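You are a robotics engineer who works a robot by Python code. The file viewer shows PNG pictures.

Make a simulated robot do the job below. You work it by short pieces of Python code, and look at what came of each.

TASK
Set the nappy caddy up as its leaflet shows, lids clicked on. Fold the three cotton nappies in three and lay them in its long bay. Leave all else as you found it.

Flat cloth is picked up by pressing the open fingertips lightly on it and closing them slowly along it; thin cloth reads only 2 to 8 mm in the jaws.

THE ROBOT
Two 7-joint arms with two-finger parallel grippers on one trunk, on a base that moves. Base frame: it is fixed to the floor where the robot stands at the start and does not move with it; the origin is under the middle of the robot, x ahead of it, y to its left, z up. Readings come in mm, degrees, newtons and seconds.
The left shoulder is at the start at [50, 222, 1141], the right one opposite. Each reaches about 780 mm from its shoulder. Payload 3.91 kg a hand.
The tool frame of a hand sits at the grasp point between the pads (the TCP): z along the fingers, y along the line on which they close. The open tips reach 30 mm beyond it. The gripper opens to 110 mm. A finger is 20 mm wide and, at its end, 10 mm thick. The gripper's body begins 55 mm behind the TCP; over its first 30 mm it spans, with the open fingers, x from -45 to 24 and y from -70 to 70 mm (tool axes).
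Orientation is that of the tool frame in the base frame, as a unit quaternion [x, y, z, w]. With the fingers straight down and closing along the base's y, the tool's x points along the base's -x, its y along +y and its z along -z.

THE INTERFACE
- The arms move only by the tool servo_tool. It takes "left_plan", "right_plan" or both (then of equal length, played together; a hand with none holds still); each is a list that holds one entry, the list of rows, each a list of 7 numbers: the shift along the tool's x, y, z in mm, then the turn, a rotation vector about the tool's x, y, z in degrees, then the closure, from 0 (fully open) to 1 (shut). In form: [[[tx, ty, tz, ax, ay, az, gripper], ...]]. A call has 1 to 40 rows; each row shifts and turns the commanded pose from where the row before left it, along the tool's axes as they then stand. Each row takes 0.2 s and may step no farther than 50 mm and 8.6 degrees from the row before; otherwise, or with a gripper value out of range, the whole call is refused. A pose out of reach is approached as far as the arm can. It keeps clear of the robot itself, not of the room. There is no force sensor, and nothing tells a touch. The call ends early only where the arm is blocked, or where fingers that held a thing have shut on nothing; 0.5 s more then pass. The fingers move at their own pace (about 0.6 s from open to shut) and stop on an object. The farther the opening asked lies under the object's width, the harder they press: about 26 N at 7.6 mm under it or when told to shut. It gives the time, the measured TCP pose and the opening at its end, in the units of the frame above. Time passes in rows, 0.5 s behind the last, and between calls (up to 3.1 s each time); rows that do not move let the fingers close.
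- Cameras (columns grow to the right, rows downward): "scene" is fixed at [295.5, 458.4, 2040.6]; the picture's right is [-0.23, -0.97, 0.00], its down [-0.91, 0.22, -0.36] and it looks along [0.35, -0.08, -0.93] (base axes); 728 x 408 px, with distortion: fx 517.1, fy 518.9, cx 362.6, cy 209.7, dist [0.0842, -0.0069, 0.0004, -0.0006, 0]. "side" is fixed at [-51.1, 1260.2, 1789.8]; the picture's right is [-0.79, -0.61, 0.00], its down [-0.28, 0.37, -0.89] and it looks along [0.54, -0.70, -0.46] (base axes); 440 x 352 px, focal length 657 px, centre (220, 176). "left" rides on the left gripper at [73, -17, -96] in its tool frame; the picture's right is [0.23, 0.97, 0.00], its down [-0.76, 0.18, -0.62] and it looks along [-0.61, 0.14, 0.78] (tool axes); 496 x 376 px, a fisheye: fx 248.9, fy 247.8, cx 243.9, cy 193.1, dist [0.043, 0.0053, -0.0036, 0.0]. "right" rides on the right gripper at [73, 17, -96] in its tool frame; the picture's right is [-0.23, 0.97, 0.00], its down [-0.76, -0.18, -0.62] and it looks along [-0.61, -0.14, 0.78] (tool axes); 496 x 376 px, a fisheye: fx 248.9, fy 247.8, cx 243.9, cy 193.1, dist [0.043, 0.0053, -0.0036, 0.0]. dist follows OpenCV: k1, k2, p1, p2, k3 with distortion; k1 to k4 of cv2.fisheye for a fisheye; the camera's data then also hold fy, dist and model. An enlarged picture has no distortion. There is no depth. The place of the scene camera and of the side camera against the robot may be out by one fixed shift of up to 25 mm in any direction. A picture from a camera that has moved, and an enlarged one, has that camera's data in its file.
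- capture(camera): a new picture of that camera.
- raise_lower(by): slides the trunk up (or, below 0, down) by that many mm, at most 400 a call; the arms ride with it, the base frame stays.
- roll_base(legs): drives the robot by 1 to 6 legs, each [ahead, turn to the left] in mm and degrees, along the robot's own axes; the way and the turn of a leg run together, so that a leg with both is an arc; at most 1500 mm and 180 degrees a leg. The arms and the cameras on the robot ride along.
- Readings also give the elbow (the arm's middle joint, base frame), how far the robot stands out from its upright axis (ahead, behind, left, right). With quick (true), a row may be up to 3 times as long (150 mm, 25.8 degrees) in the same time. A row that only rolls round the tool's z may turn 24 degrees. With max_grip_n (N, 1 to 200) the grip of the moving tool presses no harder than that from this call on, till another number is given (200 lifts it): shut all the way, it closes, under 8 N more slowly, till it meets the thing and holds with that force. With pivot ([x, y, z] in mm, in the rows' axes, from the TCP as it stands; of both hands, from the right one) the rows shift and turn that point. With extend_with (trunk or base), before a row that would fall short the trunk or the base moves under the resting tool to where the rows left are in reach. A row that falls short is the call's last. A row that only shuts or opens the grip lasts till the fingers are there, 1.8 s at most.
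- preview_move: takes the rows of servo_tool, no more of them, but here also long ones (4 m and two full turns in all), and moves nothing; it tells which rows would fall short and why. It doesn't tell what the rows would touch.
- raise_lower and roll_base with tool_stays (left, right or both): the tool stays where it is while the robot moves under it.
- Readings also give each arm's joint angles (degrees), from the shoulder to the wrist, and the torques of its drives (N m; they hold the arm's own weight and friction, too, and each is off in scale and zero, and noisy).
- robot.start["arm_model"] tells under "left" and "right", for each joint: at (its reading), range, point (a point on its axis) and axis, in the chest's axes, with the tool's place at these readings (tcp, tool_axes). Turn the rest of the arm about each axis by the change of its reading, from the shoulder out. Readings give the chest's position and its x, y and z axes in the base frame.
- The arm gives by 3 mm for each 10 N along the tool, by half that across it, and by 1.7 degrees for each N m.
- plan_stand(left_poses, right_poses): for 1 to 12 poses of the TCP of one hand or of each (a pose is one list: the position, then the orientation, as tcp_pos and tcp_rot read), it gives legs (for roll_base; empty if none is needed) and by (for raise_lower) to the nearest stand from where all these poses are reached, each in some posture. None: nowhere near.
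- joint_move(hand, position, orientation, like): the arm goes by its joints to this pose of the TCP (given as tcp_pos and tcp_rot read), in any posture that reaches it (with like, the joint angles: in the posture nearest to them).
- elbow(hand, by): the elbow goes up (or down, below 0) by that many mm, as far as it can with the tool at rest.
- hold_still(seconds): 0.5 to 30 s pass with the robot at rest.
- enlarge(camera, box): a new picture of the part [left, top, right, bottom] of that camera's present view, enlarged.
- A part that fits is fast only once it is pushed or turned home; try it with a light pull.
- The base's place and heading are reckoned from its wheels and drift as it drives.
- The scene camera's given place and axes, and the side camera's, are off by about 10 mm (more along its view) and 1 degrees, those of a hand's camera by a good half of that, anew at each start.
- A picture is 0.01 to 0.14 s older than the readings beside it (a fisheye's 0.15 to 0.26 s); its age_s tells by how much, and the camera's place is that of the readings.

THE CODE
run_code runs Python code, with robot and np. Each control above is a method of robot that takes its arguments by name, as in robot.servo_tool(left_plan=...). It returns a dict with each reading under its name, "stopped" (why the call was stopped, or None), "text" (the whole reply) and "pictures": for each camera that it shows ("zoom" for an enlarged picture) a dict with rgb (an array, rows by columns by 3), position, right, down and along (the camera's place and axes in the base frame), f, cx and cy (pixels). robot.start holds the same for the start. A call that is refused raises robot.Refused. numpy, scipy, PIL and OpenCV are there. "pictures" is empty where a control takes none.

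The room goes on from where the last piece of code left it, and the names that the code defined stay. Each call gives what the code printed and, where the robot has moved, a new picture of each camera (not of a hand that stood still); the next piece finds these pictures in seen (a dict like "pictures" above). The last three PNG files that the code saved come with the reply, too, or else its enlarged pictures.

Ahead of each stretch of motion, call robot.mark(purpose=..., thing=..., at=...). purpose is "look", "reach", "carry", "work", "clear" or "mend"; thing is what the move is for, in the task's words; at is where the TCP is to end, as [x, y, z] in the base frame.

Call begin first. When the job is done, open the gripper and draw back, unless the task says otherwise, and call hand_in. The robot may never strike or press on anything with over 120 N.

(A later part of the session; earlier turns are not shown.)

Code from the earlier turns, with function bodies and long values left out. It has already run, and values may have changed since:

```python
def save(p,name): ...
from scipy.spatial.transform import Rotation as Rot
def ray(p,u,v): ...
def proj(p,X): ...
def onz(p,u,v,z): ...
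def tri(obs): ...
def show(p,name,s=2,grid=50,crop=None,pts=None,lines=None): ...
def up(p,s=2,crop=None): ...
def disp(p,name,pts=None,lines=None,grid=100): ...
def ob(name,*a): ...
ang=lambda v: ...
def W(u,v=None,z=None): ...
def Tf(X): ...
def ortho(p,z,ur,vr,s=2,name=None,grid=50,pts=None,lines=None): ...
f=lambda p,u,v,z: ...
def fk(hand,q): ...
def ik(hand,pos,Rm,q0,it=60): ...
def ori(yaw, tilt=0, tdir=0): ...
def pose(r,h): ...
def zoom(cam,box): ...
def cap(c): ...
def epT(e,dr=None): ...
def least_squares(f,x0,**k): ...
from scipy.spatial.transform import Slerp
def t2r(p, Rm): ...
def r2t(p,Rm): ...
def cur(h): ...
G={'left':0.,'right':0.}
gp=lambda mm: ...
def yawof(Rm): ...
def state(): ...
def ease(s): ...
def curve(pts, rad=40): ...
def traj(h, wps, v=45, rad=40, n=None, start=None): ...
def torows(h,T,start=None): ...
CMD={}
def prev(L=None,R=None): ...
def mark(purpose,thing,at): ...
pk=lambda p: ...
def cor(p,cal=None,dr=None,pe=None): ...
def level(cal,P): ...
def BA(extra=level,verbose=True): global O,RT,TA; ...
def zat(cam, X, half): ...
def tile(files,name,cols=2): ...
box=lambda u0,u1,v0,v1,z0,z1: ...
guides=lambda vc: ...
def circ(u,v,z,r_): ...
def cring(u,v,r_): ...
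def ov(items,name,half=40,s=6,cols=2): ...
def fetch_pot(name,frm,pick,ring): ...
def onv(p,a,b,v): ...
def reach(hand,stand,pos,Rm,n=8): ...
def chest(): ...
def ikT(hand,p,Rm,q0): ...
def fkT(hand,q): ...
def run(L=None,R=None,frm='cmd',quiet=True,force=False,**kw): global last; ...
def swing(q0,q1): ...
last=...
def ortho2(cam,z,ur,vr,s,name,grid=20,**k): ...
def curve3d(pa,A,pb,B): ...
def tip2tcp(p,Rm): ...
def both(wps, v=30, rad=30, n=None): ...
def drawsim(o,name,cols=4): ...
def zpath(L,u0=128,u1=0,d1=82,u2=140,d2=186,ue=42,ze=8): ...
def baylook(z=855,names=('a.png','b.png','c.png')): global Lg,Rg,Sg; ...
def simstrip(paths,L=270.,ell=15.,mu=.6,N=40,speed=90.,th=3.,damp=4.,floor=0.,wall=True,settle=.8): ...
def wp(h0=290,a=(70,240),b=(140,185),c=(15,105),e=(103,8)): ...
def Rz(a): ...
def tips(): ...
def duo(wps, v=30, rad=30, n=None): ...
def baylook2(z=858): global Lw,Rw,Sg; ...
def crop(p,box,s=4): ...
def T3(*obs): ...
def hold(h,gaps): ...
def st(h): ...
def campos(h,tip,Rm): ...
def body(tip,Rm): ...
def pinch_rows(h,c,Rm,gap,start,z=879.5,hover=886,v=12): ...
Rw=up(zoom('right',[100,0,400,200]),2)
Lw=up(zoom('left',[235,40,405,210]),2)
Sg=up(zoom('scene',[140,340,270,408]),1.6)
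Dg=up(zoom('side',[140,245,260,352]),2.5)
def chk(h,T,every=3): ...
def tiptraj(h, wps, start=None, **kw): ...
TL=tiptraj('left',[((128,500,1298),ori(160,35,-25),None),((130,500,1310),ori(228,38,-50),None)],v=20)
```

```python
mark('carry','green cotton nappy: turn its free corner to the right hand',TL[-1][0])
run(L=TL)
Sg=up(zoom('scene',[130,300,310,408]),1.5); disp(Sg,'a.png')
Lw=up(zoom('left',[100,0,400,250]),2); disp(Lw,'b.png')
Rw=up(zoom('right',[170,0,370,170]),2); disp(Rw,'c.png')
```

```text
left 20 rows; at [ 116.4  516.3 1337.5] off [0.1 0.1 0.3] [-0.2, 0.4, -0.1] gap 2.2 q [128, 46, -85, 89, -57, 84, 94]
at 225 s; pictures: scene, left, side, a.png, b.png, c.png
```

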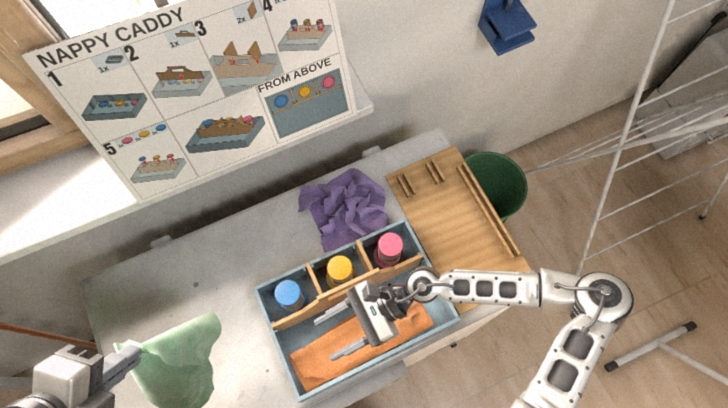

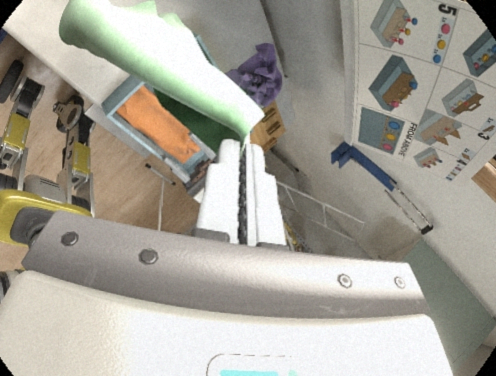

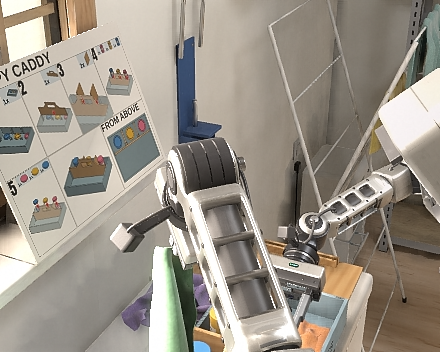

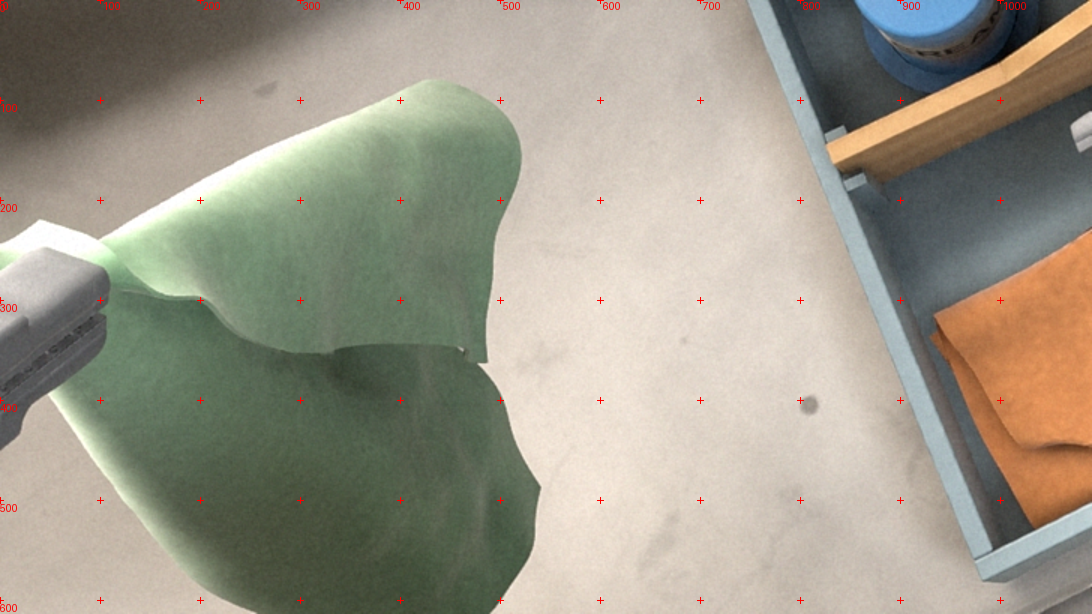

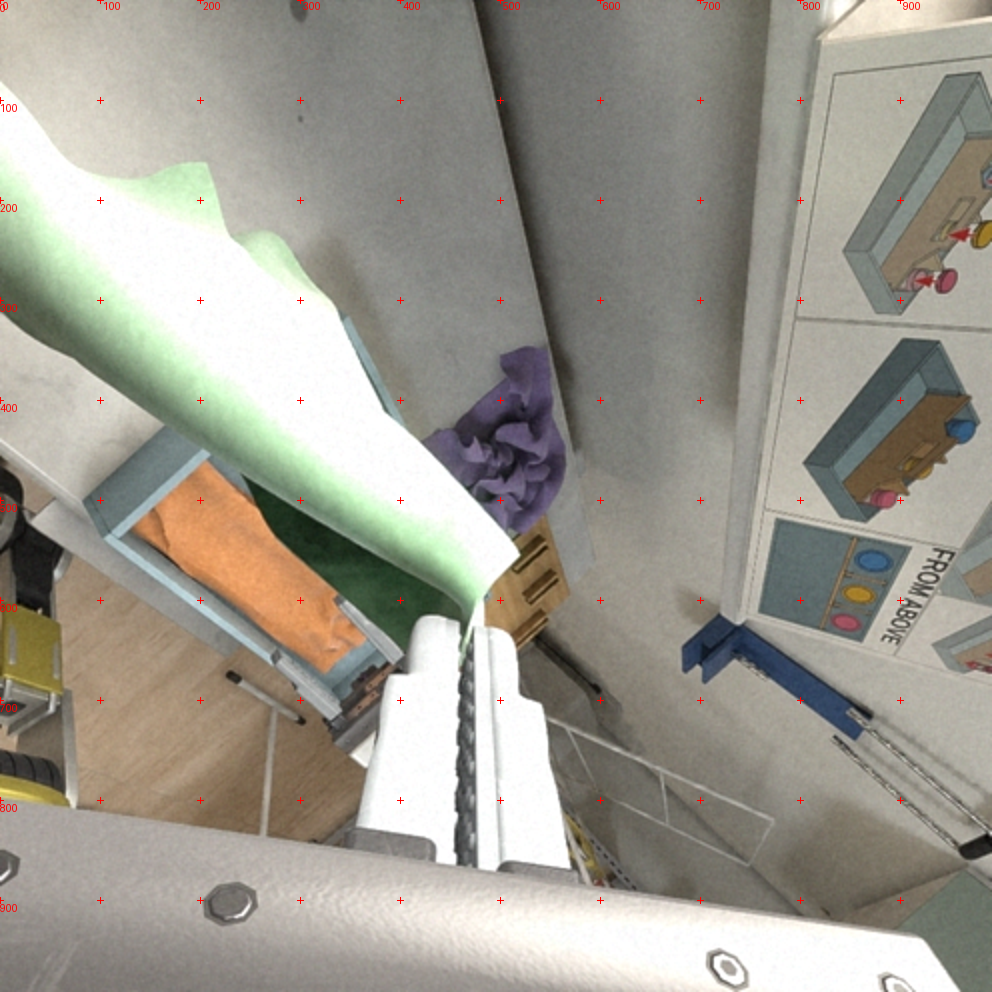

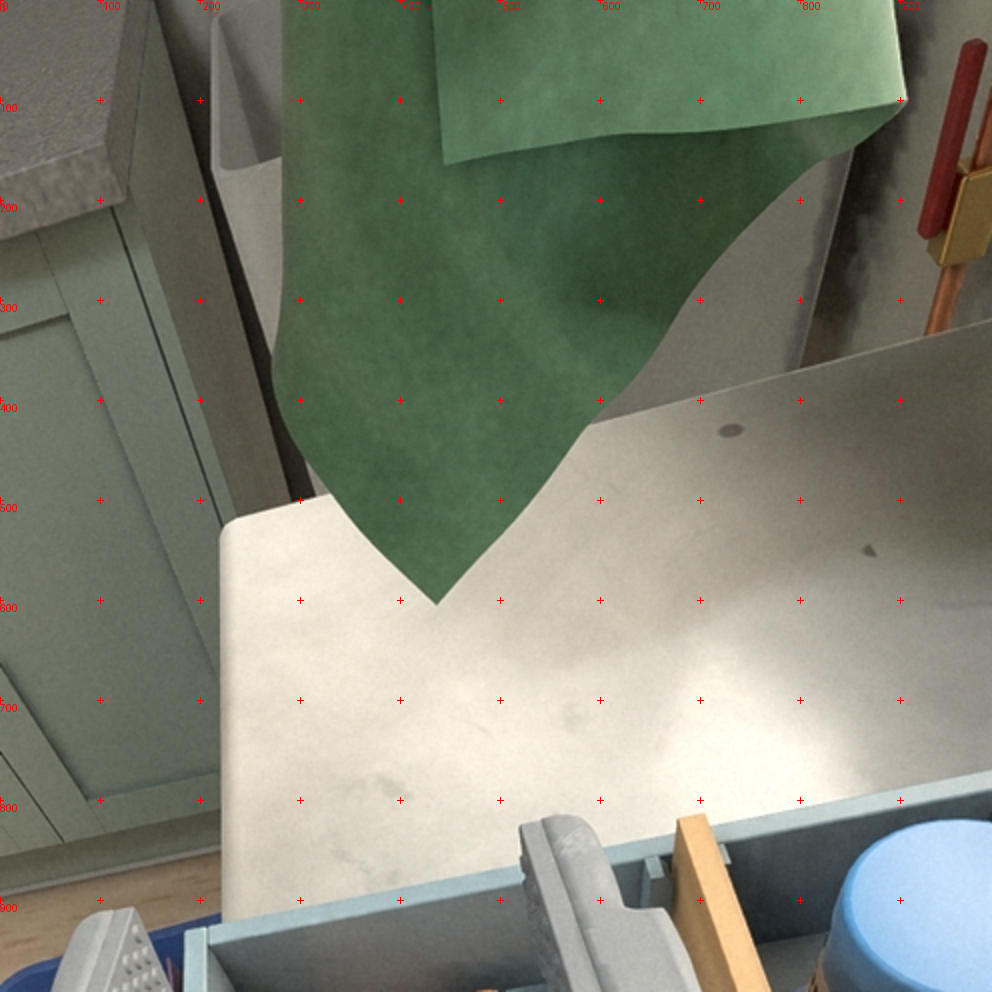

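```python
Sg=up(zoom('scene',[130,300,310,408]),1.5); disp(Sg,'a.png')
Rw=up(zoom('right',[170,0,370,170]),2); disp(Rw,'c.png')
Lw=up(zoom('left',[30,0,280,170]),2); disp(Lw,'b.png')
```

```text
at 228 s; pictures: a.png, c.png, b.png
```

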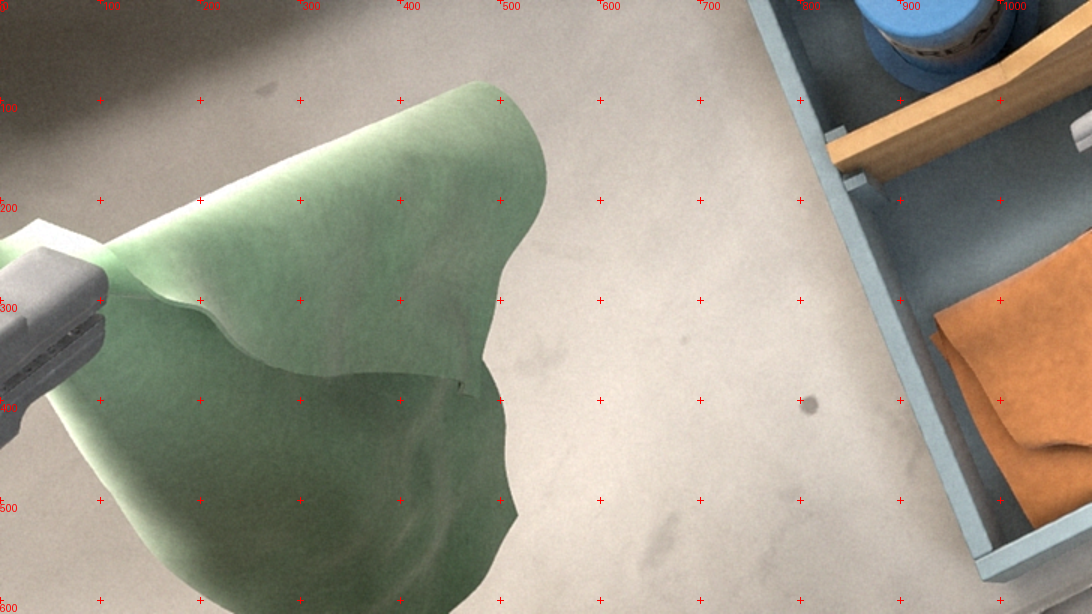

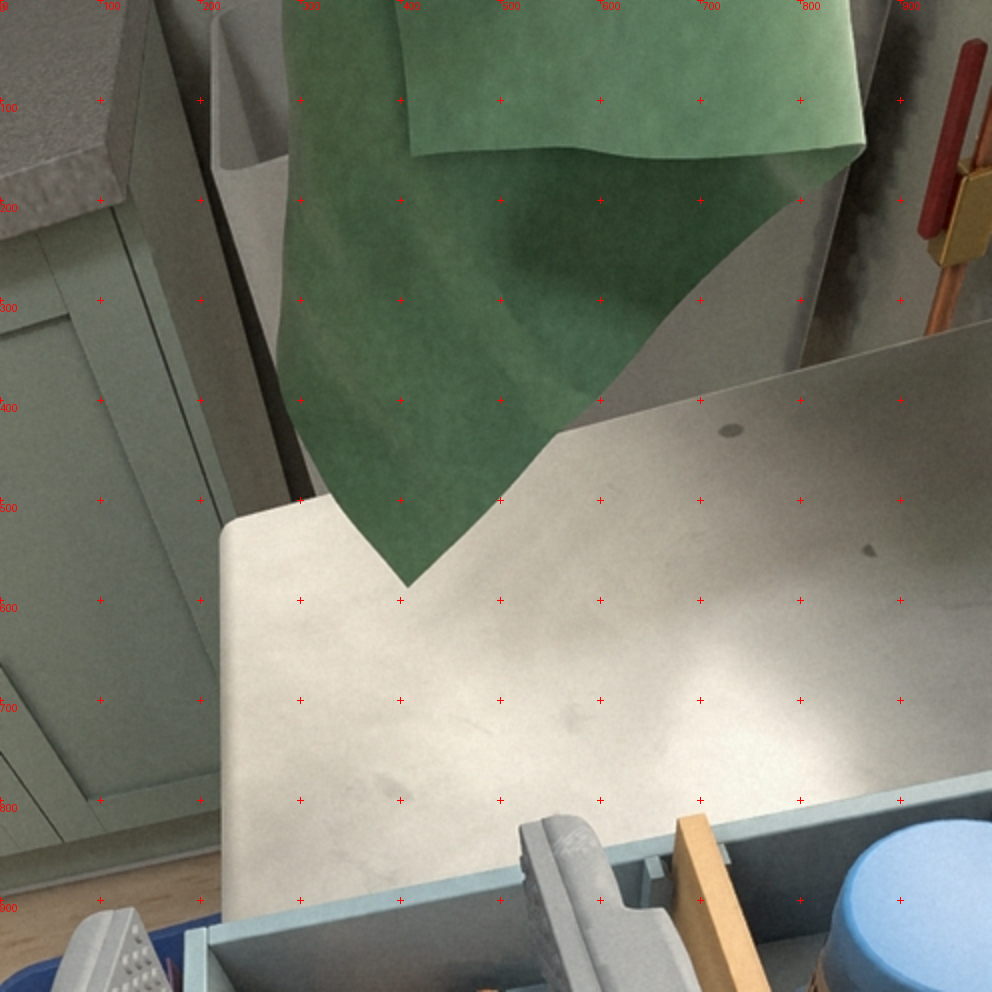

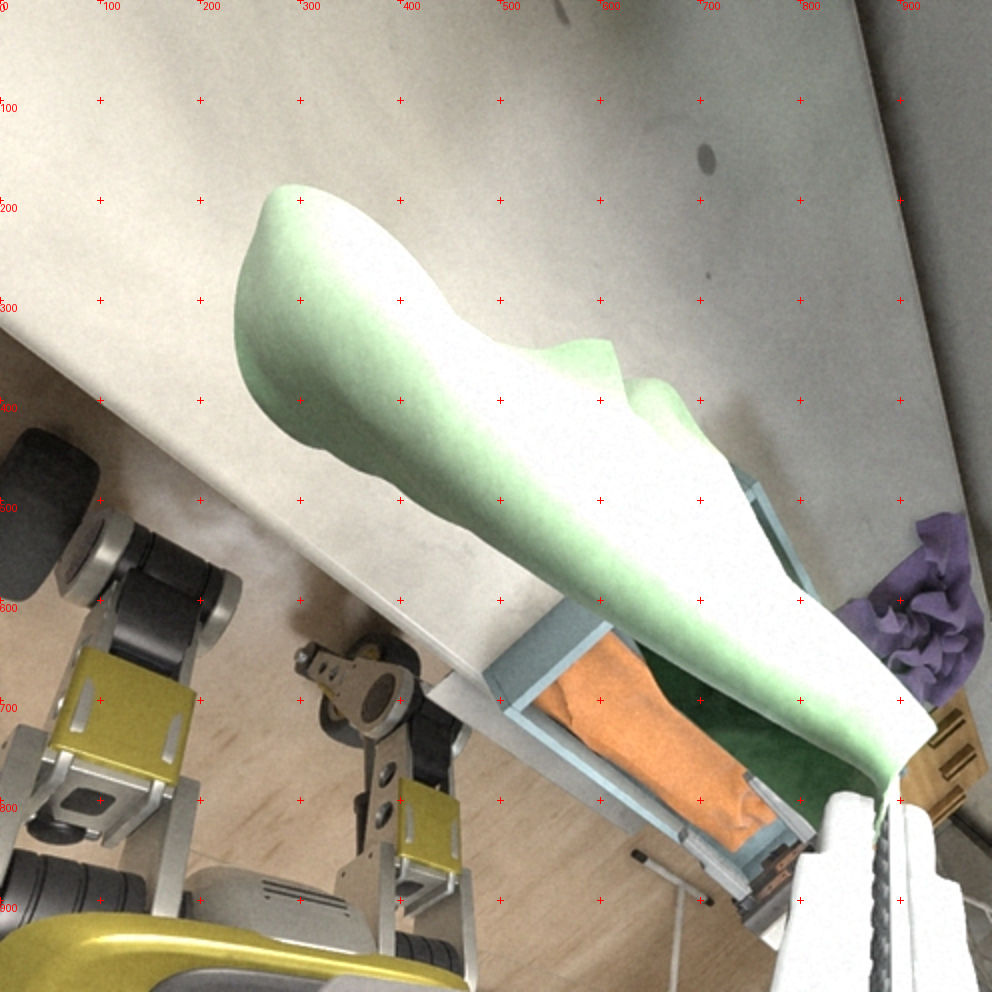

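```python
print('B',T3((Rw,412,156),(Sg,477,397)),'C',T3((Rw,408,587),(Sg,518,515)),T3((Rw,408,587),(Sg,518,515)))
for X,e in curve3d(Rw,[(460,152),(520,148),(580,149),(650,158),(720,158),(800,152),(860,145)],Sg,[(477,397),(483,358),(495,310),(502,268),(530,230),(546,180),(535,130),(505,92),(478,82)]): print('hem',np.round(X),e)
for X,e in curve3d(Rw,[(408,100),(403,50),(398,2)],Sg,[(477,397),(460,380),(400,373),(330,376),(280,368)]): print('AB',np.round(X),e)
for X,e in curve3d(Rw,[(480,515),(555,435),(610,390),(680,303)],Sg,[(518,515),(506,470),(505,420),(498,385),(483,358),(470,300)]): print('hem to C',np.round(X),e)
for X,e in curve3d(Rw,[(350,520),(300,435),(277,370)],Sg,[(518,515),(500,550),(480,585),(447,613)]): print('hem C-D',np.round(X),e)
Rw2=up(zoom('right',[170,0,370,170]),2); print(np.abs(Rw2['rgb'].astype(int)-Rw['rgb']).mean())
```

```text
B (array([ 109.6,  482.9, 1057.7]), [1.0, 1.0]) C (array([ 90.2, 514.7, 924.8]), [1.0, 1.0]) (array([ 90.2, 514.7, 924.8]), [1.0, 1.0])
hem [ 121.  475. 1058.] 0.0
hem [ 134.  467. 1058.] 0.0
hem [ 146.  457. 1058.] 0.0
hem [ 158.  444. 1057.] 0.0
hem [ 171.  440. 1055.] 0.1
hem [ 189.  441. 1051.] 0.0
hem [ 206.  452. 1045.] 0.0
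AB [ 111.  482. 1068.] 0.0
AB [ 111.  481. 1077.] 0.0
AB [ 112.  481. 1084.] 0.0
hem to C [120. 501. 954.] 0.0
hem to C [145. 495. 977.] 0.1
hem to C [157. 491. 988.] 3.9
hem to C [ 163.  484. 1009.] 14.6
hem C-D [ 75. 520. 953.] 0.0
hem C-D [ 65. 518. 986.] 0.0
hem C-D [  64.  509. 1010.] 0.0
4.530660946171523
at 228 s; pictures: 449_zoom.png
```

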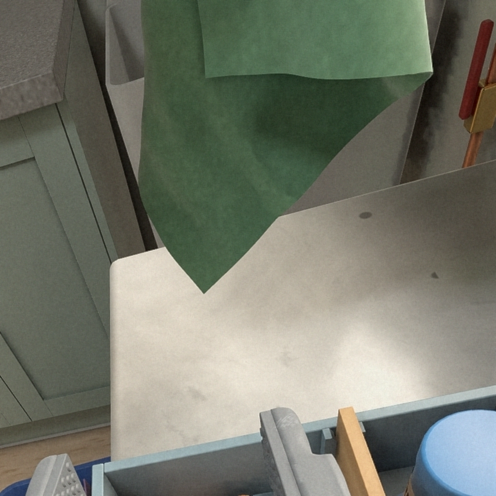

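```python
def smooth(h,wps,n,start=None,**kw):
    T=tiptraj(h,wps,start=start,n=400,**kw); t=np.arange(1,n+1)/n; s=t-np.sin(2*np.pi*t)/(2*np.pi)*.8
    return [T[min(399,max(0,int(round(x*400))-1))] for x in s]
def level(az,el=0):
    # fingers level, pointing to azimuth az, camera on top; el>0 points them down
    return ori(az-180,90-el,az)
print(np.round(level(90,20)-ori(-90,70,90),3).any())
TL=smooth('left',[((195,470,1315),ori(253,38,-25),None)],16)
TR=smooth('right',[((110,350,1062),level(60,8),50),((145,404,1073),level(33),44)],16,rad=60)
chk('left',TL,5); chk('right',TR,3)
mark('reach','green cotton nappy: second corner',TR[-1][0])
run(L=TL,R=TR)
def airlook(X,half=45):
    global Sg,Rw
    Sg=up(zat('scene',X,half),1.5); disp(Sg,'a.png'); Rw=up(zoom('right',[130,0,360,230]),2); disp(Rw,'c.png')
airlook((184,446,1063),60)
```

```text
False
left 0 [128, 46, -85, 89, -58, 83, 94] 0.0
left 5 [130, 43, -87, 88, -61, 81, 101] 0.1
left 10 [132, 36, -92, 85, -68, 79, 115] 0.2
left 15 [133, 33, -93, 83, -70, 78, 120] 0.0
right 0 [77, 74, -94, 124, -32, 30, -79] 0.1
right 3 [77, 73, -95, 128, -33, 20, -76] 0.0
right 6 [87, 67, -110, 135, -37, -11, -69] 0.1
right 9 [86, 48, -113, 138, -28, -51, -75] 0.0
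right 12 [81, 33, -109, 133, -25, -75, -78] 0.0
right 15 [79, 28, -108, 131, -24, -81, -79] 0.1
left 16 rows; at [ 176.   479.4 1342.1] off [ 0.2  0.5 -0.1] [-0.1, 0.3, -0.1] gap 2.2 q [132, 33, -93, 82, -70, 79, 120]
right 16 rows; at [ 116.3  385.1 1073.1] off [ 0.3 -0.1  0.1] [-0.1, 0.1, -0.1] gap 45.7 q [77, 29, -106, 131, -24, -80, -81]
at 233 s; pictures: scene, right, left, side, a.png, c.png
```

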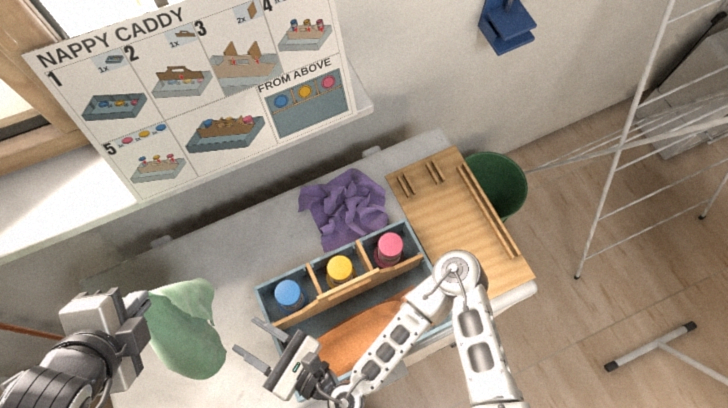

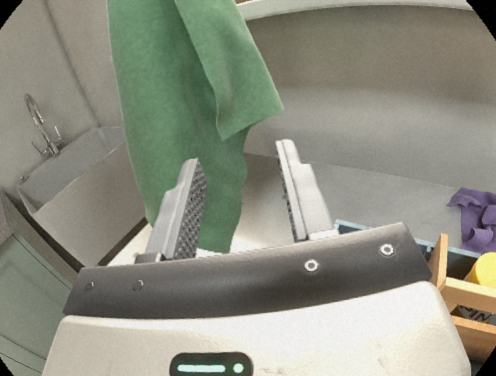

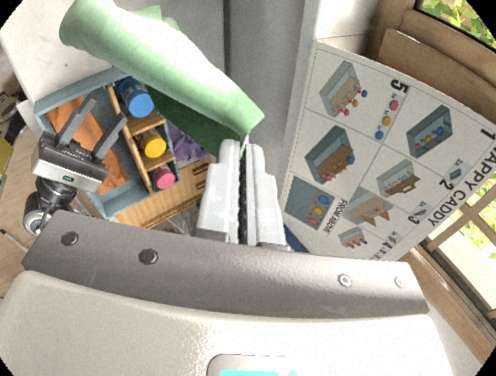

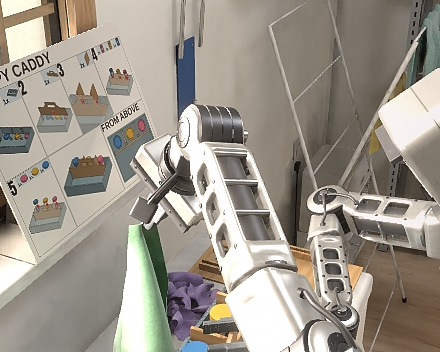

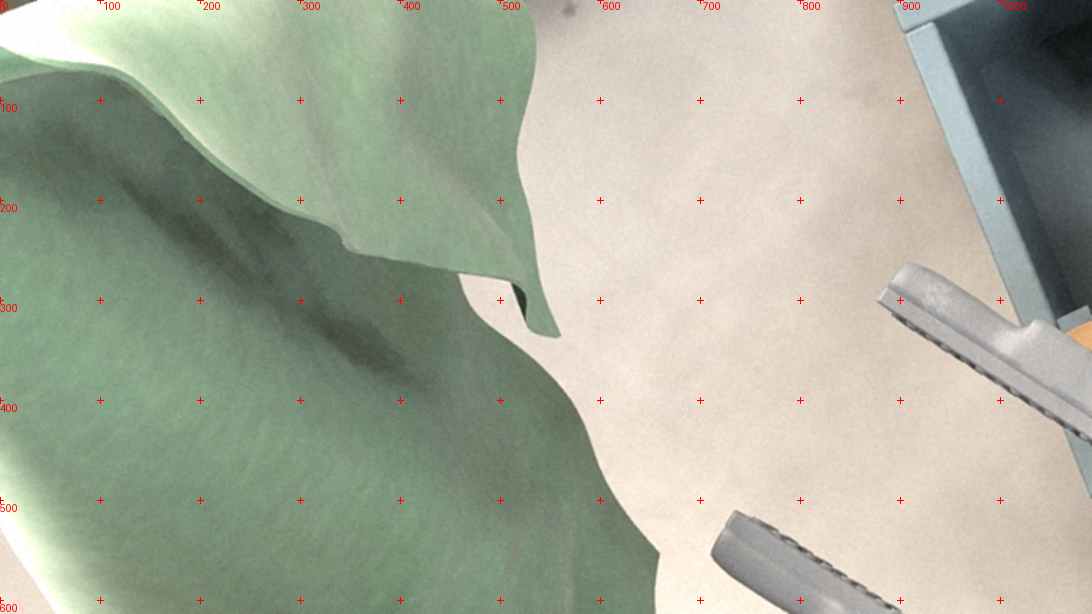

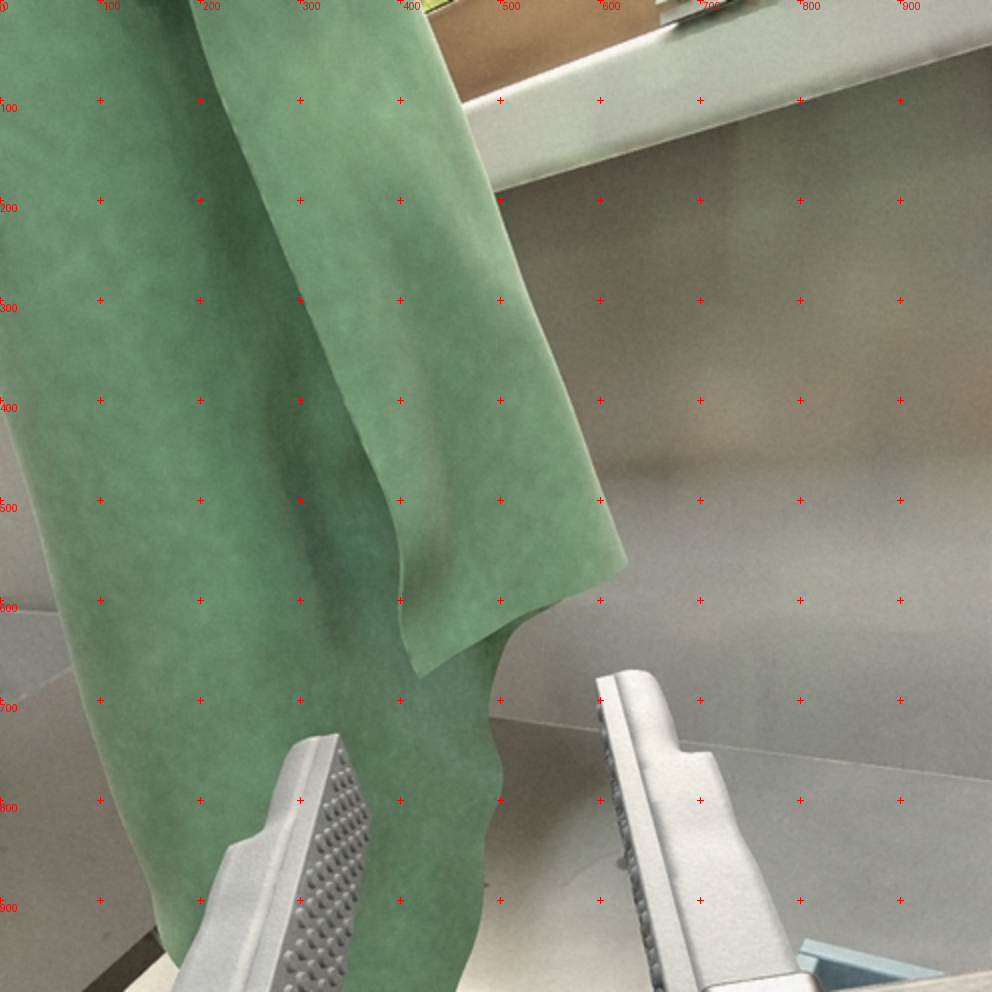

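```python
def inhand(h,X):
    p,Rm=cur(h); return np.round(Rm.T@(np.array(X)-p)-[0,0,34.5],1)
X,e=T3((Rw,421,678),(Sg,560,336)); print('B',X,e,inhand('right',X))
for X,e in curve3d(Rw,[(450,660),(480,642),(520,620),(560,602),(600,580),(625,565)],Sg,[(560,336),(540,280),(532,225),(517,155),(525,100),(536,55),(533,0)]): print('hem',np.round(X),inhand('right',X),e)
for X,e in curve3d(Rw,[(403,630),(400,570),(392,505),(350,410),(300,280)],Sg,[(560,336),(530,328),(525,292),(510,280),(430,266),(350,250),(330,228),(270,200)]): print('AB',np.round(X),inhand('right',X),e)
airlook((184,446,1063),60)
```

```text
B [ 175.9  443.9 1066.9] [0.1, 0.1] [ -6.  -17.   47.4]
hem [ 189.  444. 1065.] [ -8.  -10.6  58.3] 0.0
hem [ 199.  442. 1064.] [-8.6 -3.  66.3] 0.0
hem [ 216.  440. 1062.] [-10.6   7.6  79.2] 0.0
hem [ 227.  434. 1062.] [-10.7  19.   85.4] 0.0
hem [ 240.  428. 1063.] [-10.1  31.   92.6] 0.0
hem [ 245.  425. 1064.] [-8.3 36.6 95. ] 1.9
AB [ 178.  446. 1078.] [  5.7 -18.1  50.4] 0.0
AB [ 179.  443. 1093.] [ 19.9 -14.3  49.1] 0.0
AB [ 180.  441. 1106.] [ 33.5 -12.3  49.3] 0.4
AB [ 171.  435. 1127.] [ 54.3 -12.4  38.6] 0.0
AB [ 165.  431. 1148.] [ 75.4 -12.5  30.7] 0.0
at 233 s; pictures: a.png, c.png
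```

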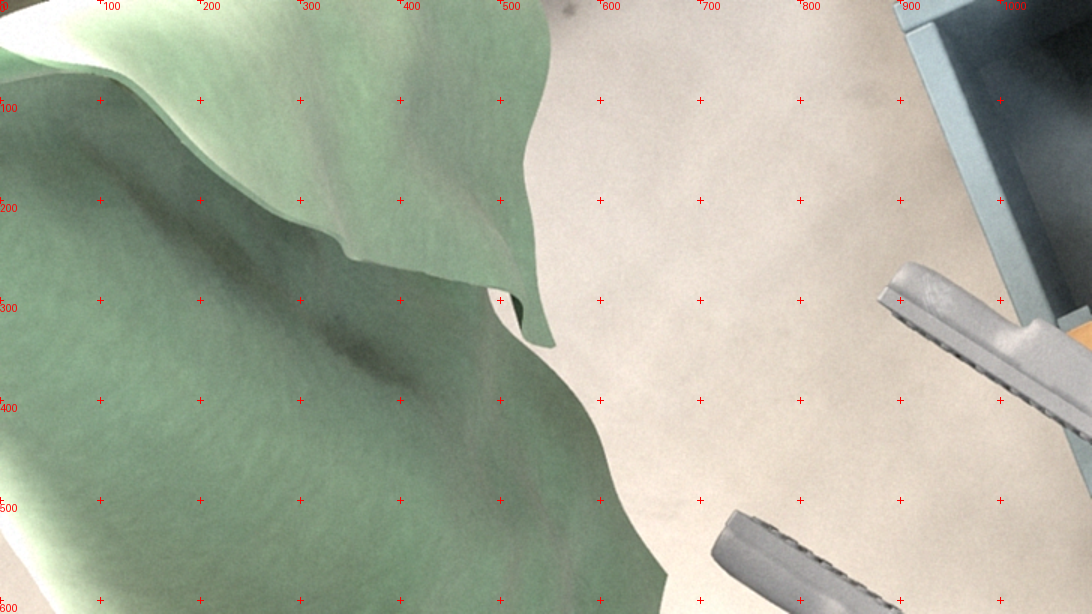

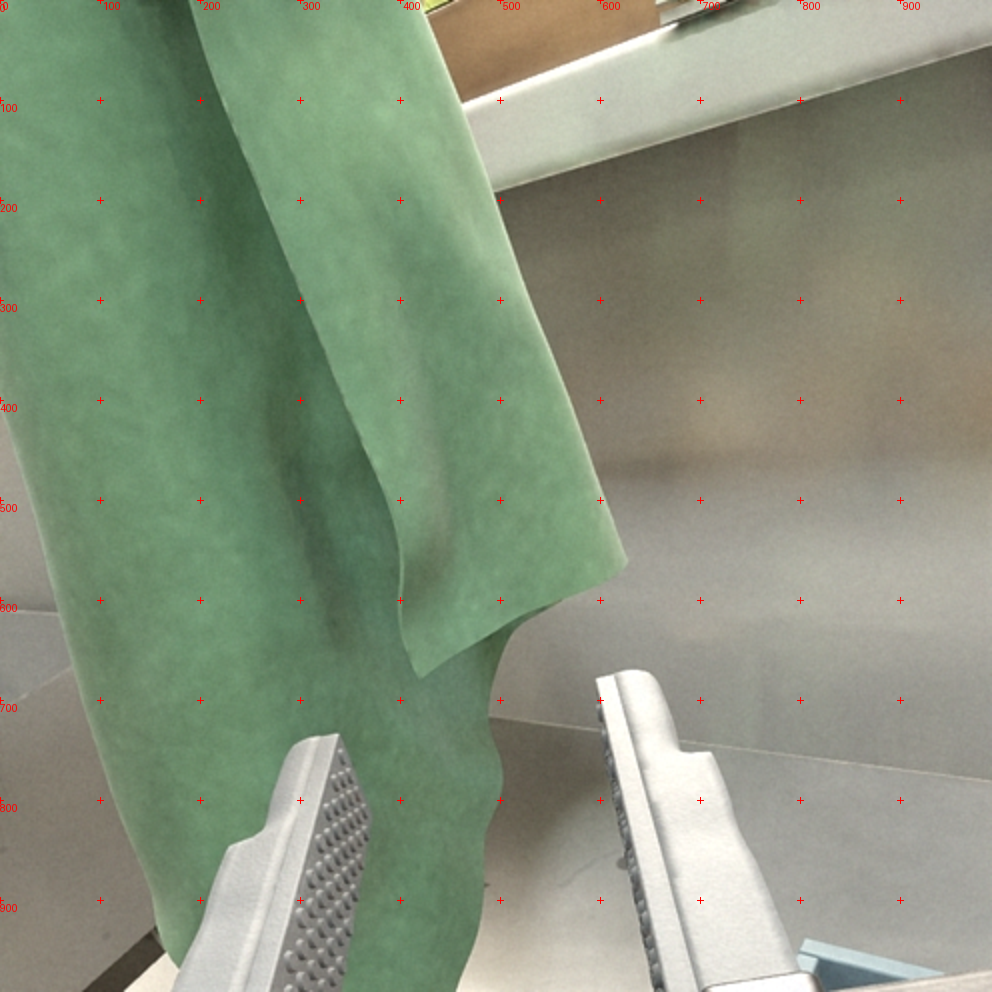

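```python
Ra=level(21)
TR=tiptraj('right',[((161,432,1077),Ra,32),((198,446.5,1077),Ra,32)],v=[14,10],rad=10)
mark('reach','green cotton nappy: second corner',TR[-1][0])
run(R=TR)
airlook((184,446,1063),45)
```

```text
right 8 rows; at [ 167.   434.3 1077.3] off [1.2 0.2 0.3] [-0.0, 0.0, 0.1] gap 32.8 q [75, 14, -99, 113, -18, -87, -84]
at 236 s; pictures: scene, right, side, a.png, c.png
```

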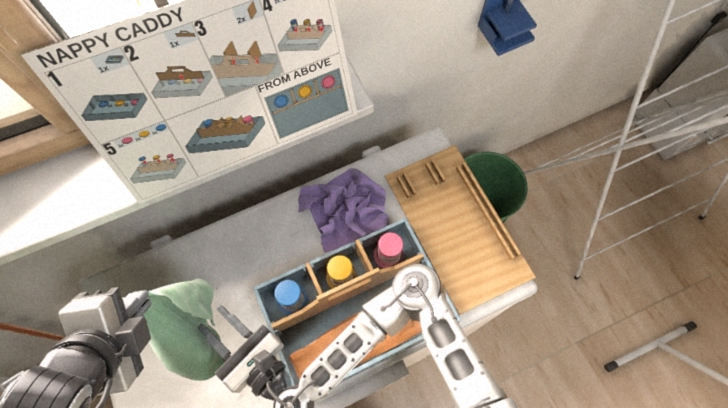

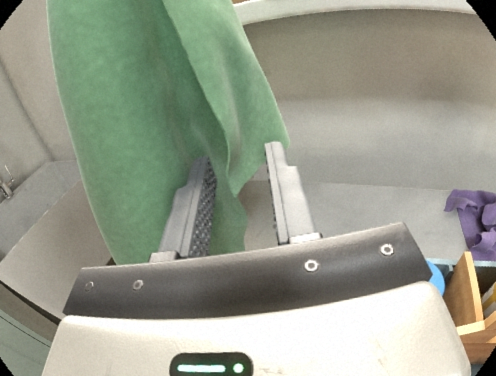

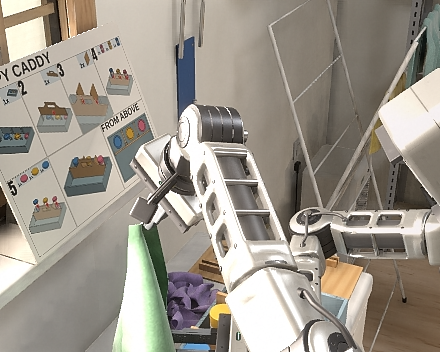

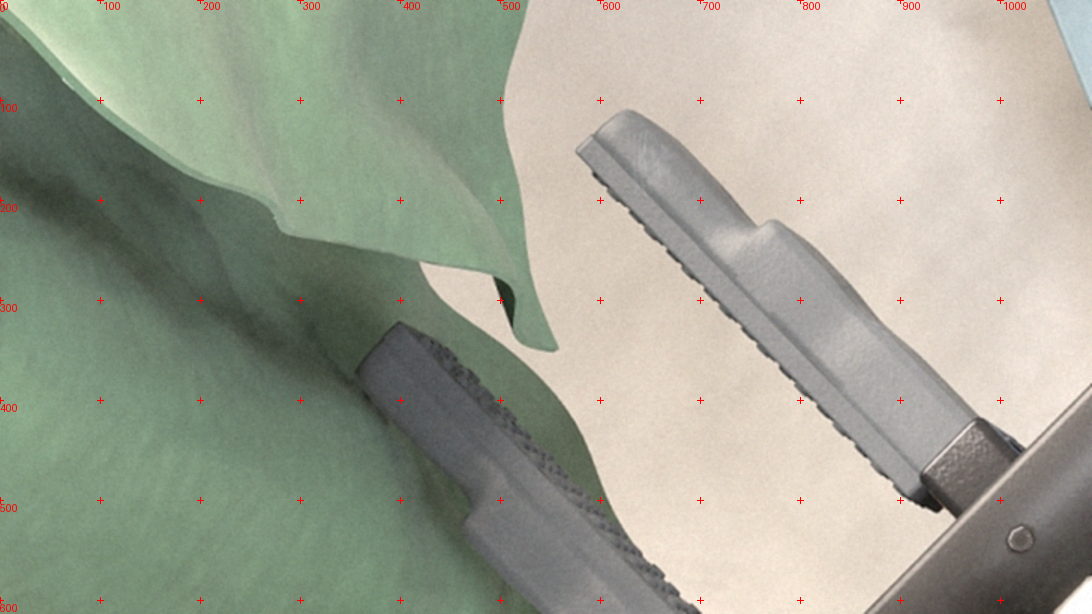

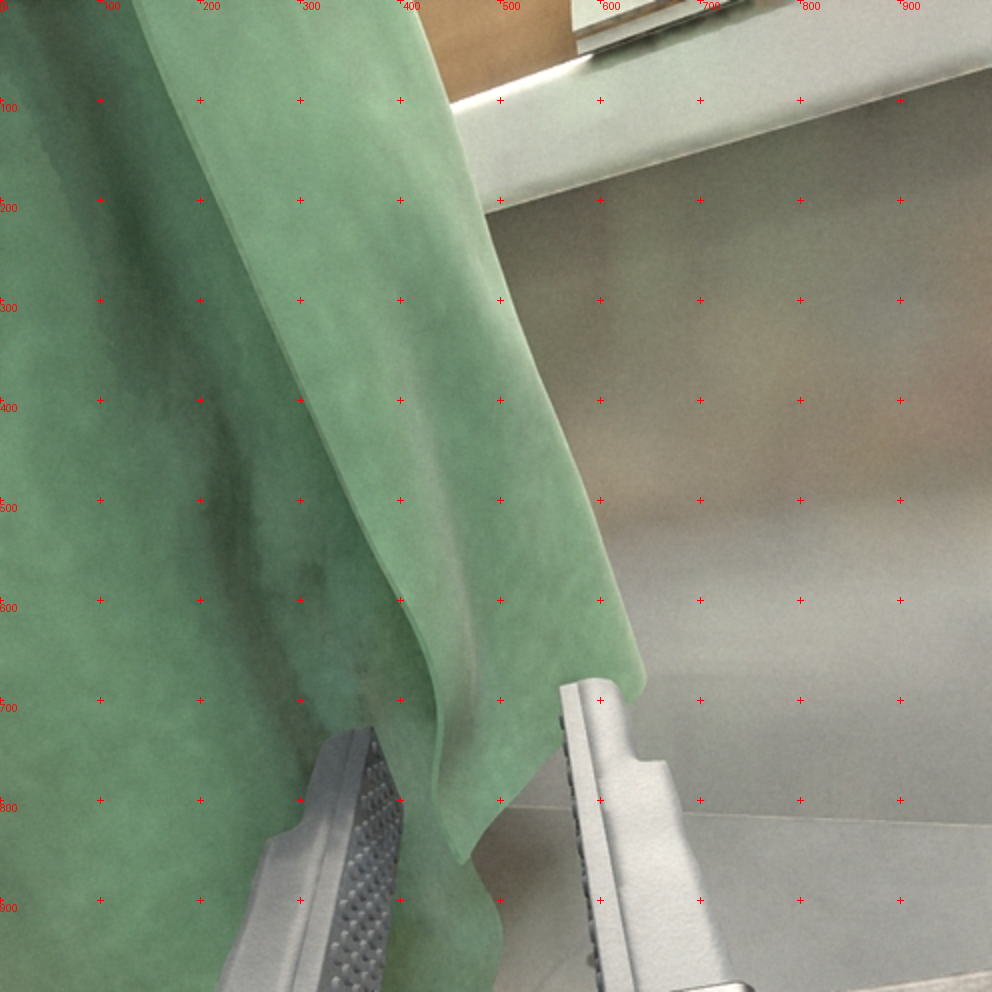

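```python
X,e=T3((Rw,465,863),(Sg,557,349)); print('B',X,e,inhand('right',X))
for X,e in curve3d(Rw,[(480,835),(510,800),(555,750)],Sg,[(557,349),(535,290),(525,230),(510,150),(503,100),(520,30)]): print('hem',np.round(X),inhand('right',X),e)
for X,e in curve3d(Rw,[(440,810),(438,720),(425,650),(380,560)],Sg,[(557,349),(520,338),(513,295),(495,273),(420,260),(285,232)]): print('AB',np.round(X),inhand('right',X),e)
for a,b in(((560,687),(575,150)),((373,728),(400,322))):
    X,e=T3((Rw,*a),(Sg,*b)); print('finger',inhand('right',X),e)
```

```text
B [ 176.3  444.5 1067.7] [1.1, 1.1] [ -9.6  -6.2 -22.1]
hem [ 188.  446. 1065.] [-12.5  -3.2 -11. ] 0.0
hem [ 199.  444. 1064.] [-13.1   2.8  -0.8] 0.0
hem [ 217.  440. 1064.] [-13.5  12.7  14.7] 0.0
AB [ 180.  447. 1076.] [ -0.8  -7.4 -17.1] 0.0
AB [ 183.  444. 1093.] [ 15.7  -3.5 -15.7] 0.3
AB [ 180.  441. 1107.] [ 29.7  -1.8 -19.7] 0.7
AB [ 171.  437. 1124.] [ 47.1  -1.3 -29.9] 0.0
finger [13.6 16.6 -9.2] [0.5, 0.5]
finger [ 13.1 -17.3  -9.2] [1.3, 1.3]
at 236 s; pictures: none, as the robot has not moved
```

```python
from scipy.interpolate import CubicSpline, PchipInterpolator
def pair(WL,WR,ts,n,ease=.6):
    # way points (tip, R) of both hands at the same times ts (0..1]
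    out=[]; t=np.arange(1,n+1)/n; s=np.clip(t-np.sin(2*np.pi*t)/(2*np.pi)*ease,0,1)
    for h,Wp in(('left',WL),('right',WR)):
        p0,Rm0=tips()[h]; P=CubicSpline([0]+list(ts),[p0]+[np.array(w[0],float) for w in Wp],bc_type='natural')(s)
        RR=Slerp([0]+list(ts),Rot.from_matrix(np.array([Rm0]+[w[1] for w in Wp])))(s).as_matrix()
        out.append([(tip2tcp(p,Rm),Rm,G[h]) for p,Rm in zip(P,RR)])
    d=[np.linalg.norm(a[0]+34.5*a[1][:,2]-b[0]-34.5*b[1][:,2]) for a,b in zip(*out)]; print('tip distance',np.round(d).astype(int).tolist())
    for T,h in zip(out,('left','right')):
        Rs=Rot.from_matrix(np.array([tips()[h][1]]+[x[1] for x in T])); print(h,'max turn',np.degrees((Rs[:-1].inv()*Rs[1:]).magnitude()).max().round(1))
    return out
mark('work','green cotton nappy: pinch second corner',r2t(*CMD['right'])[0])
p0,R0_=r2t(*CMD['right'])
run(R=[(p0+[1,0,-2],R0_,gp(g)) for g in (22,10,0,0,0)])
Rf=ori(-90,30); Sl=Slerp([0,1],Rot.from_matrix(np.array([R0_,Rf])))
WL=[((150,490,1335),ori(185,35,-15)),((112,415,1308),ori(125,32,-5)),((110,306,1268),ori(90,30))]
WR=[((135,350,1165),Sl(.38).as_matrix()),((107,200,1243),Sl(.74).as_matrix()),((110,68,1268),Rf)]
TL,TR=pair(WL,WR,[.38,.72,1],27,ease=.35)
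chk('left',TL,4); chk('right',TR,3)
Rw=up(zoom('right',[130,0,360,230]),2); disp(Rw,'c.png')
```

```text
right 5 rows; at [ 167.7  433.6 1075.1] off [ 0.9 -0.5  0.1] [-0.1, 0.1, -0.0] gap 1.8 q [75, 14, -99, 112, -19, -87, -84]
tip distance [239, 236, 234, 232, 230, 228, 226, 225, 223, 222, 221, 220, 219, 218, 219, 220, 222, 224, 227, 228, 230, 232, 233, 234, 236, 237, 238]
left max turn 9.1
right max turn 5.1
left 0 [133, 33, -92, 82, -70, 79, 116] 0.1
left 4 [133, 34, -90, 82, -70, 84, 95] 0.1
left 8 [134, 34, -88, 84, -72, 88, 70] 0.1
left 12 [135, 33, -86, 88, -73, 92, 41] 0.0
left 16 [135, 27, -84, 92, -74, 95, 16] 0.0
left 20 [134, 17, -83, 91, -75, 95, 1] 0.0
left 24 [133, 9, -84, 87, -77, 94, -10] 0.0
left 26 [132, 5, -84, 85, -77, 94, -15] 0.2
right 0 [76, 15, -99, 115, -16, -87, -86] 0.0
right 3 [81, 20, -96, 123, -6, -88, -94] 0.0
right 6 [88, 25, -92, 131, 9, -88, -103] 0.0
right 9 [96, 32, -85, 137, 31, -87, -115] 0.0
right 12 [107, 43, -76, 139, 60, -84, -134] 0.0
right 15 [115, 53, -70, 133, 84, -88, -159] 0.0
right 18 [94, 45, -37, 128, 87, -114, -171] 21.1
right 21 [114, 54, -57, 127, 97, -114, -171] 58.5
right 24 [124, 57, -68, 127, 100, -114, -171] 90.7
right 26 [129, 58, -74, 128, 101, -114, -171] 109.8
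at 238 s; pictures: scene, right, side, c.png
```

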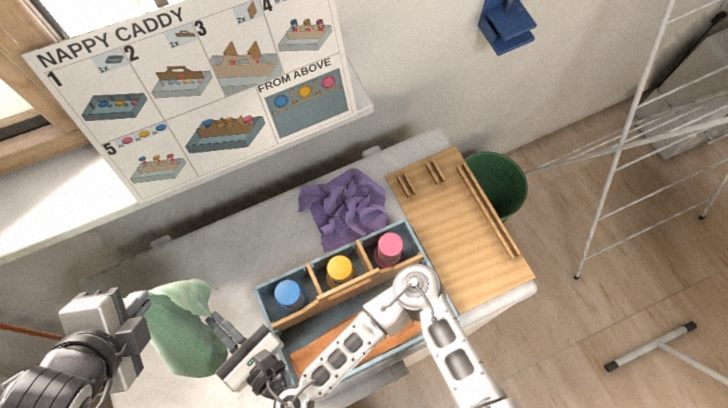

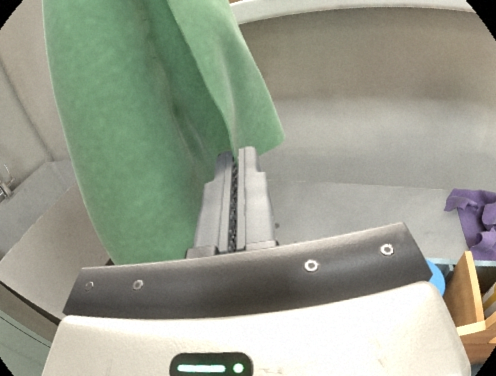

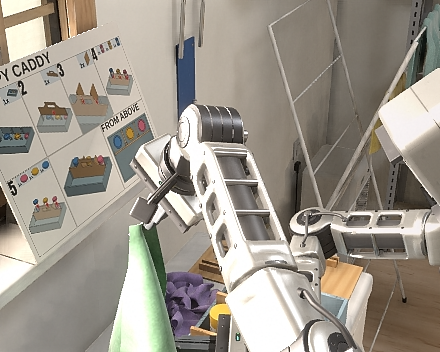

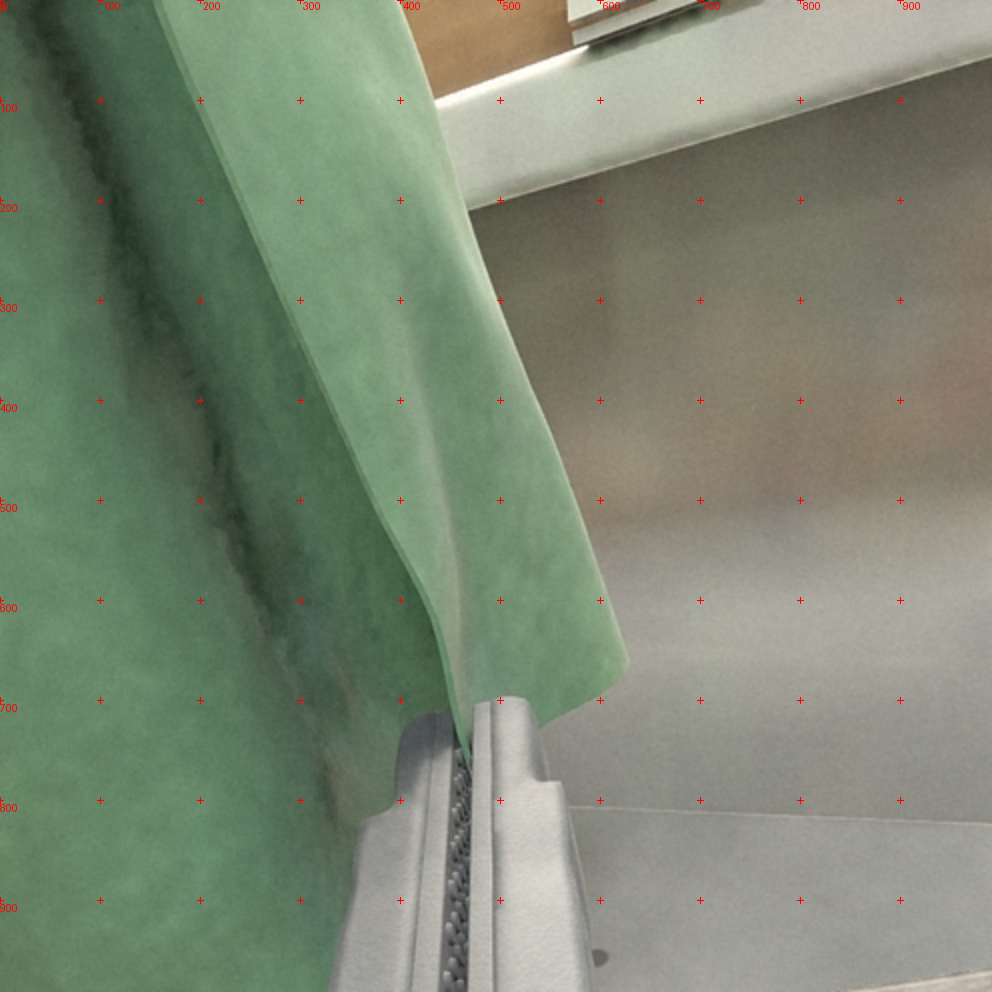

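```python
q0=np.array(last['right_joint angles'])
qf,e=ikT('right',tip2tcp((110,68,1268),Rf),Rf,[118.9,68,-91.4,108.9,-78.8,103.9,-40.5]); print(np.round(qf),e)
for s in np.linspace(0,1,9):
    P,Rm,pts=fkT('right',q0+(qf-q0)*s); print(round(s,2),np.round(P+34.5*Rm[:,2]),'z',np.round(Rm[:,2],2).tolist(),'x',np.round(Rm[:,0],2).tolist())
```

```text
[134.  66. -81. 113. -78. 110. -34.] 0.004524166138398447
0.0 [ 200.  446. 1075.] z [0.93, 0.36, -0.0] x [0.0, -0.0, 1.0]
0.12 [ 201.  483. 1159.] z [0.75, 0.63, 0.19] x [-0.15, -0.11, 0.98]
0.25 [ 171.  500. 1223.] z [0.47, 0.84, 0.26] x [-0.27, -0.14, 0.95]
0.38 [ 132.  494. 1253.] z [0.21, 0.97, 0.15] x [-0.39, -0.06, 0.92]
0.5 [ 106.  463. 1251.] z [0.06, 0.99, -0.11] x [-0.51, 0.13, 0.85]
0.62 [ 104.  403. 1236.] z [0.08, 0.9, -0.42] x [-0.59, 0.39, 0.71]
0.75 [ 120.  312. 1229.] z [0.23, 0.69, -0.69] x [-0.56, 0.67, 0.48]
0.88 [ 130.  196. 1240.] z [0.41, 0.37, -0.83] x [-0.36, 0.91, 0.22]
1.0 [ 110.   68. 1268.] z [0.5, -0.0, -0.87] x [0.0, 1.0, 0.0]
at 238 s; pictures: none, as the robot has not moved
```

```python
from scipy.optimize import least_squares
def wristpath(h,T,q0,qf,sw):
    out=[]; q=np.array(q0,float)
    for (p,Rm,g),s in zip(T,sw):
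        tip=p+34.5*Rm[:,2]; ref=q0+(qf-q0)*s
        def res(x):
            P,R_,_=fkT(h,np.r_[x,ref[4:]]); return np.r_[P+34.5*R_[:,2]-tip,.3*(x[2]-ref[2])]
        x=least_squares(res,q[:4]).x; q=np.r_[x,ref[4:]]; R_=fkT(h,q)[1]; out.append((tip2tcp(tip,R_),R_,g))
    return out
N=28
WL=[((150,490,1335),ori(191,35,-15)),((112,415,1308),ori(135,32,-5)),((110,306,1268),ori(90,30))]
WR=[((150,375,1150),R0_),((112,215,1235),R0_),((110,68,1268),R0_)]
TL,TR=pair(WL,WR,[.38,.72,1],N,ease=.3)
t=np.arange(1,N+1)/N; sw=t-np.sin(2*np.pi*t)/(2*np.pi)*.3
TR=wristpath('right',TR,q0,qf,sw); TR[-1]=(tip2tcp((110,68,1268),Rf),Rf,1.)
Rs=Rot.from_matrix(np.array([R0_]+[x[1] for x in TR])); print(np.degrees((Rs[:-1].inv()*Rs[1:]).magnitude()).round(1))
for i in range(0,N,3): print(i,np.round(TR[i][0]),np.round(TR[i][1][:,2],2).tolist(),np.round(TR[i][1][:,0],2).tolist(),'L',np.round(TL[i][0]))
chk('right',TR,3)
print(robot.preview_move(left_plan=[torows('left',TL,start=r2t(*CMD['left']))],right_plan=[torows('right',TR,start=r2t(*CMD['right']))])['text'])
```

```text
tip distance [240, 238, 237, 235, 234, 232, 230, 228, 225, 223, 219, 216, 212, 209, 208, 207, 208, 210, 213, 216, 219, 222, 225, 228, 230, 233, 235, 238]
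left max turn 7.9
right max turn 0.0
[4.5 4.1 4.  3.9 4.  4.1 4.2 4.5 4.8 5.1 5.6 6.  6.4 6.7 7.  7.1 7.1 6.9
 6.7 6.5 6.2 6.  5.7 5.5 5.3 5.1 5.1 5.1]
0 [ 165.  429. 1079.] [0.9, 0.43, 0.01] [0.0, -0.03, 1.0] L [ 173.  482. 1344.]
3 [ 158.  413. 1092.] [0.8, 0.6, 0.05] [0.01, -0.09, 1.0] L [ 164.  490. 1351.]
6 [ 151.  394. 1108.] [0.66, 0.75, 0.09] [-0.01, -0.11, 0.99] L [ 153.  497. 1358.]
9 [ 142.  363. 1133.] [0.47, 0.88, 0.08] [-0.09, -0.04, 1.0] L [ 139.  499. 1363.]
12 [ 129.  314. 1171.] [0.3, 0.95, -0.05] [-0.24, 0.13, 0.96] L [ 122.  486. 1361.]
15 [ 113.  251. 1216.] [0.28, 0.91, -0.3] [-0.41, 0.39, 0.82] L [ 105.  457. 1352.]
18 [  98.  188. 1254.] [0.39, 0.75, -0.53] [-0.46, 0.66, 0.59] L [  94.  416. 1337.]
21 [  91.  138. 1276.] [0.51, 0.5, -0.7] [-0.36, 0.86, 0.36] L [  91.  375. 1322.]
24 [  90.  100. 1289.] [0.55, 0.24, -0.8] [-0.19, 0.97, 0.16] L [  91.  338. 1309.]
27 [  93.   68. 1298.] [0.5, 0.0, -0.87] [-0.0, 1.0, -0.0] L [  93.  306. 1298.]
right 0 [76, 18, -99, 115, -20, -82, -82] 0.0
right 3 [77, 28, -100, 121, -25, -67, -76] 0.0
right 6 [80, 38, -101, 124, -32, -49, -69] 0.0
right 9 [84, 50, -99, 126, -41, -26, -62] 0.1
right 12 [89, 63, -91, 126, -48, 3, -59] 0.1
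right 15 [108, 74, -92, 126, -53, 29, -55] 0.1
right 18 [123, 78, -88, 125, -61, 55, -48] 0.0
right 21 [132, 76, -85, 123, -68, 77, -42] 0.0
right 24 [137, 71, -86, 119, -73, 94, -38] 0.0
right 27 [140, 66, -88, 113, -77, 108, -35] 0.0
every row is in reach
at 238 s; pictures: scene, side
```

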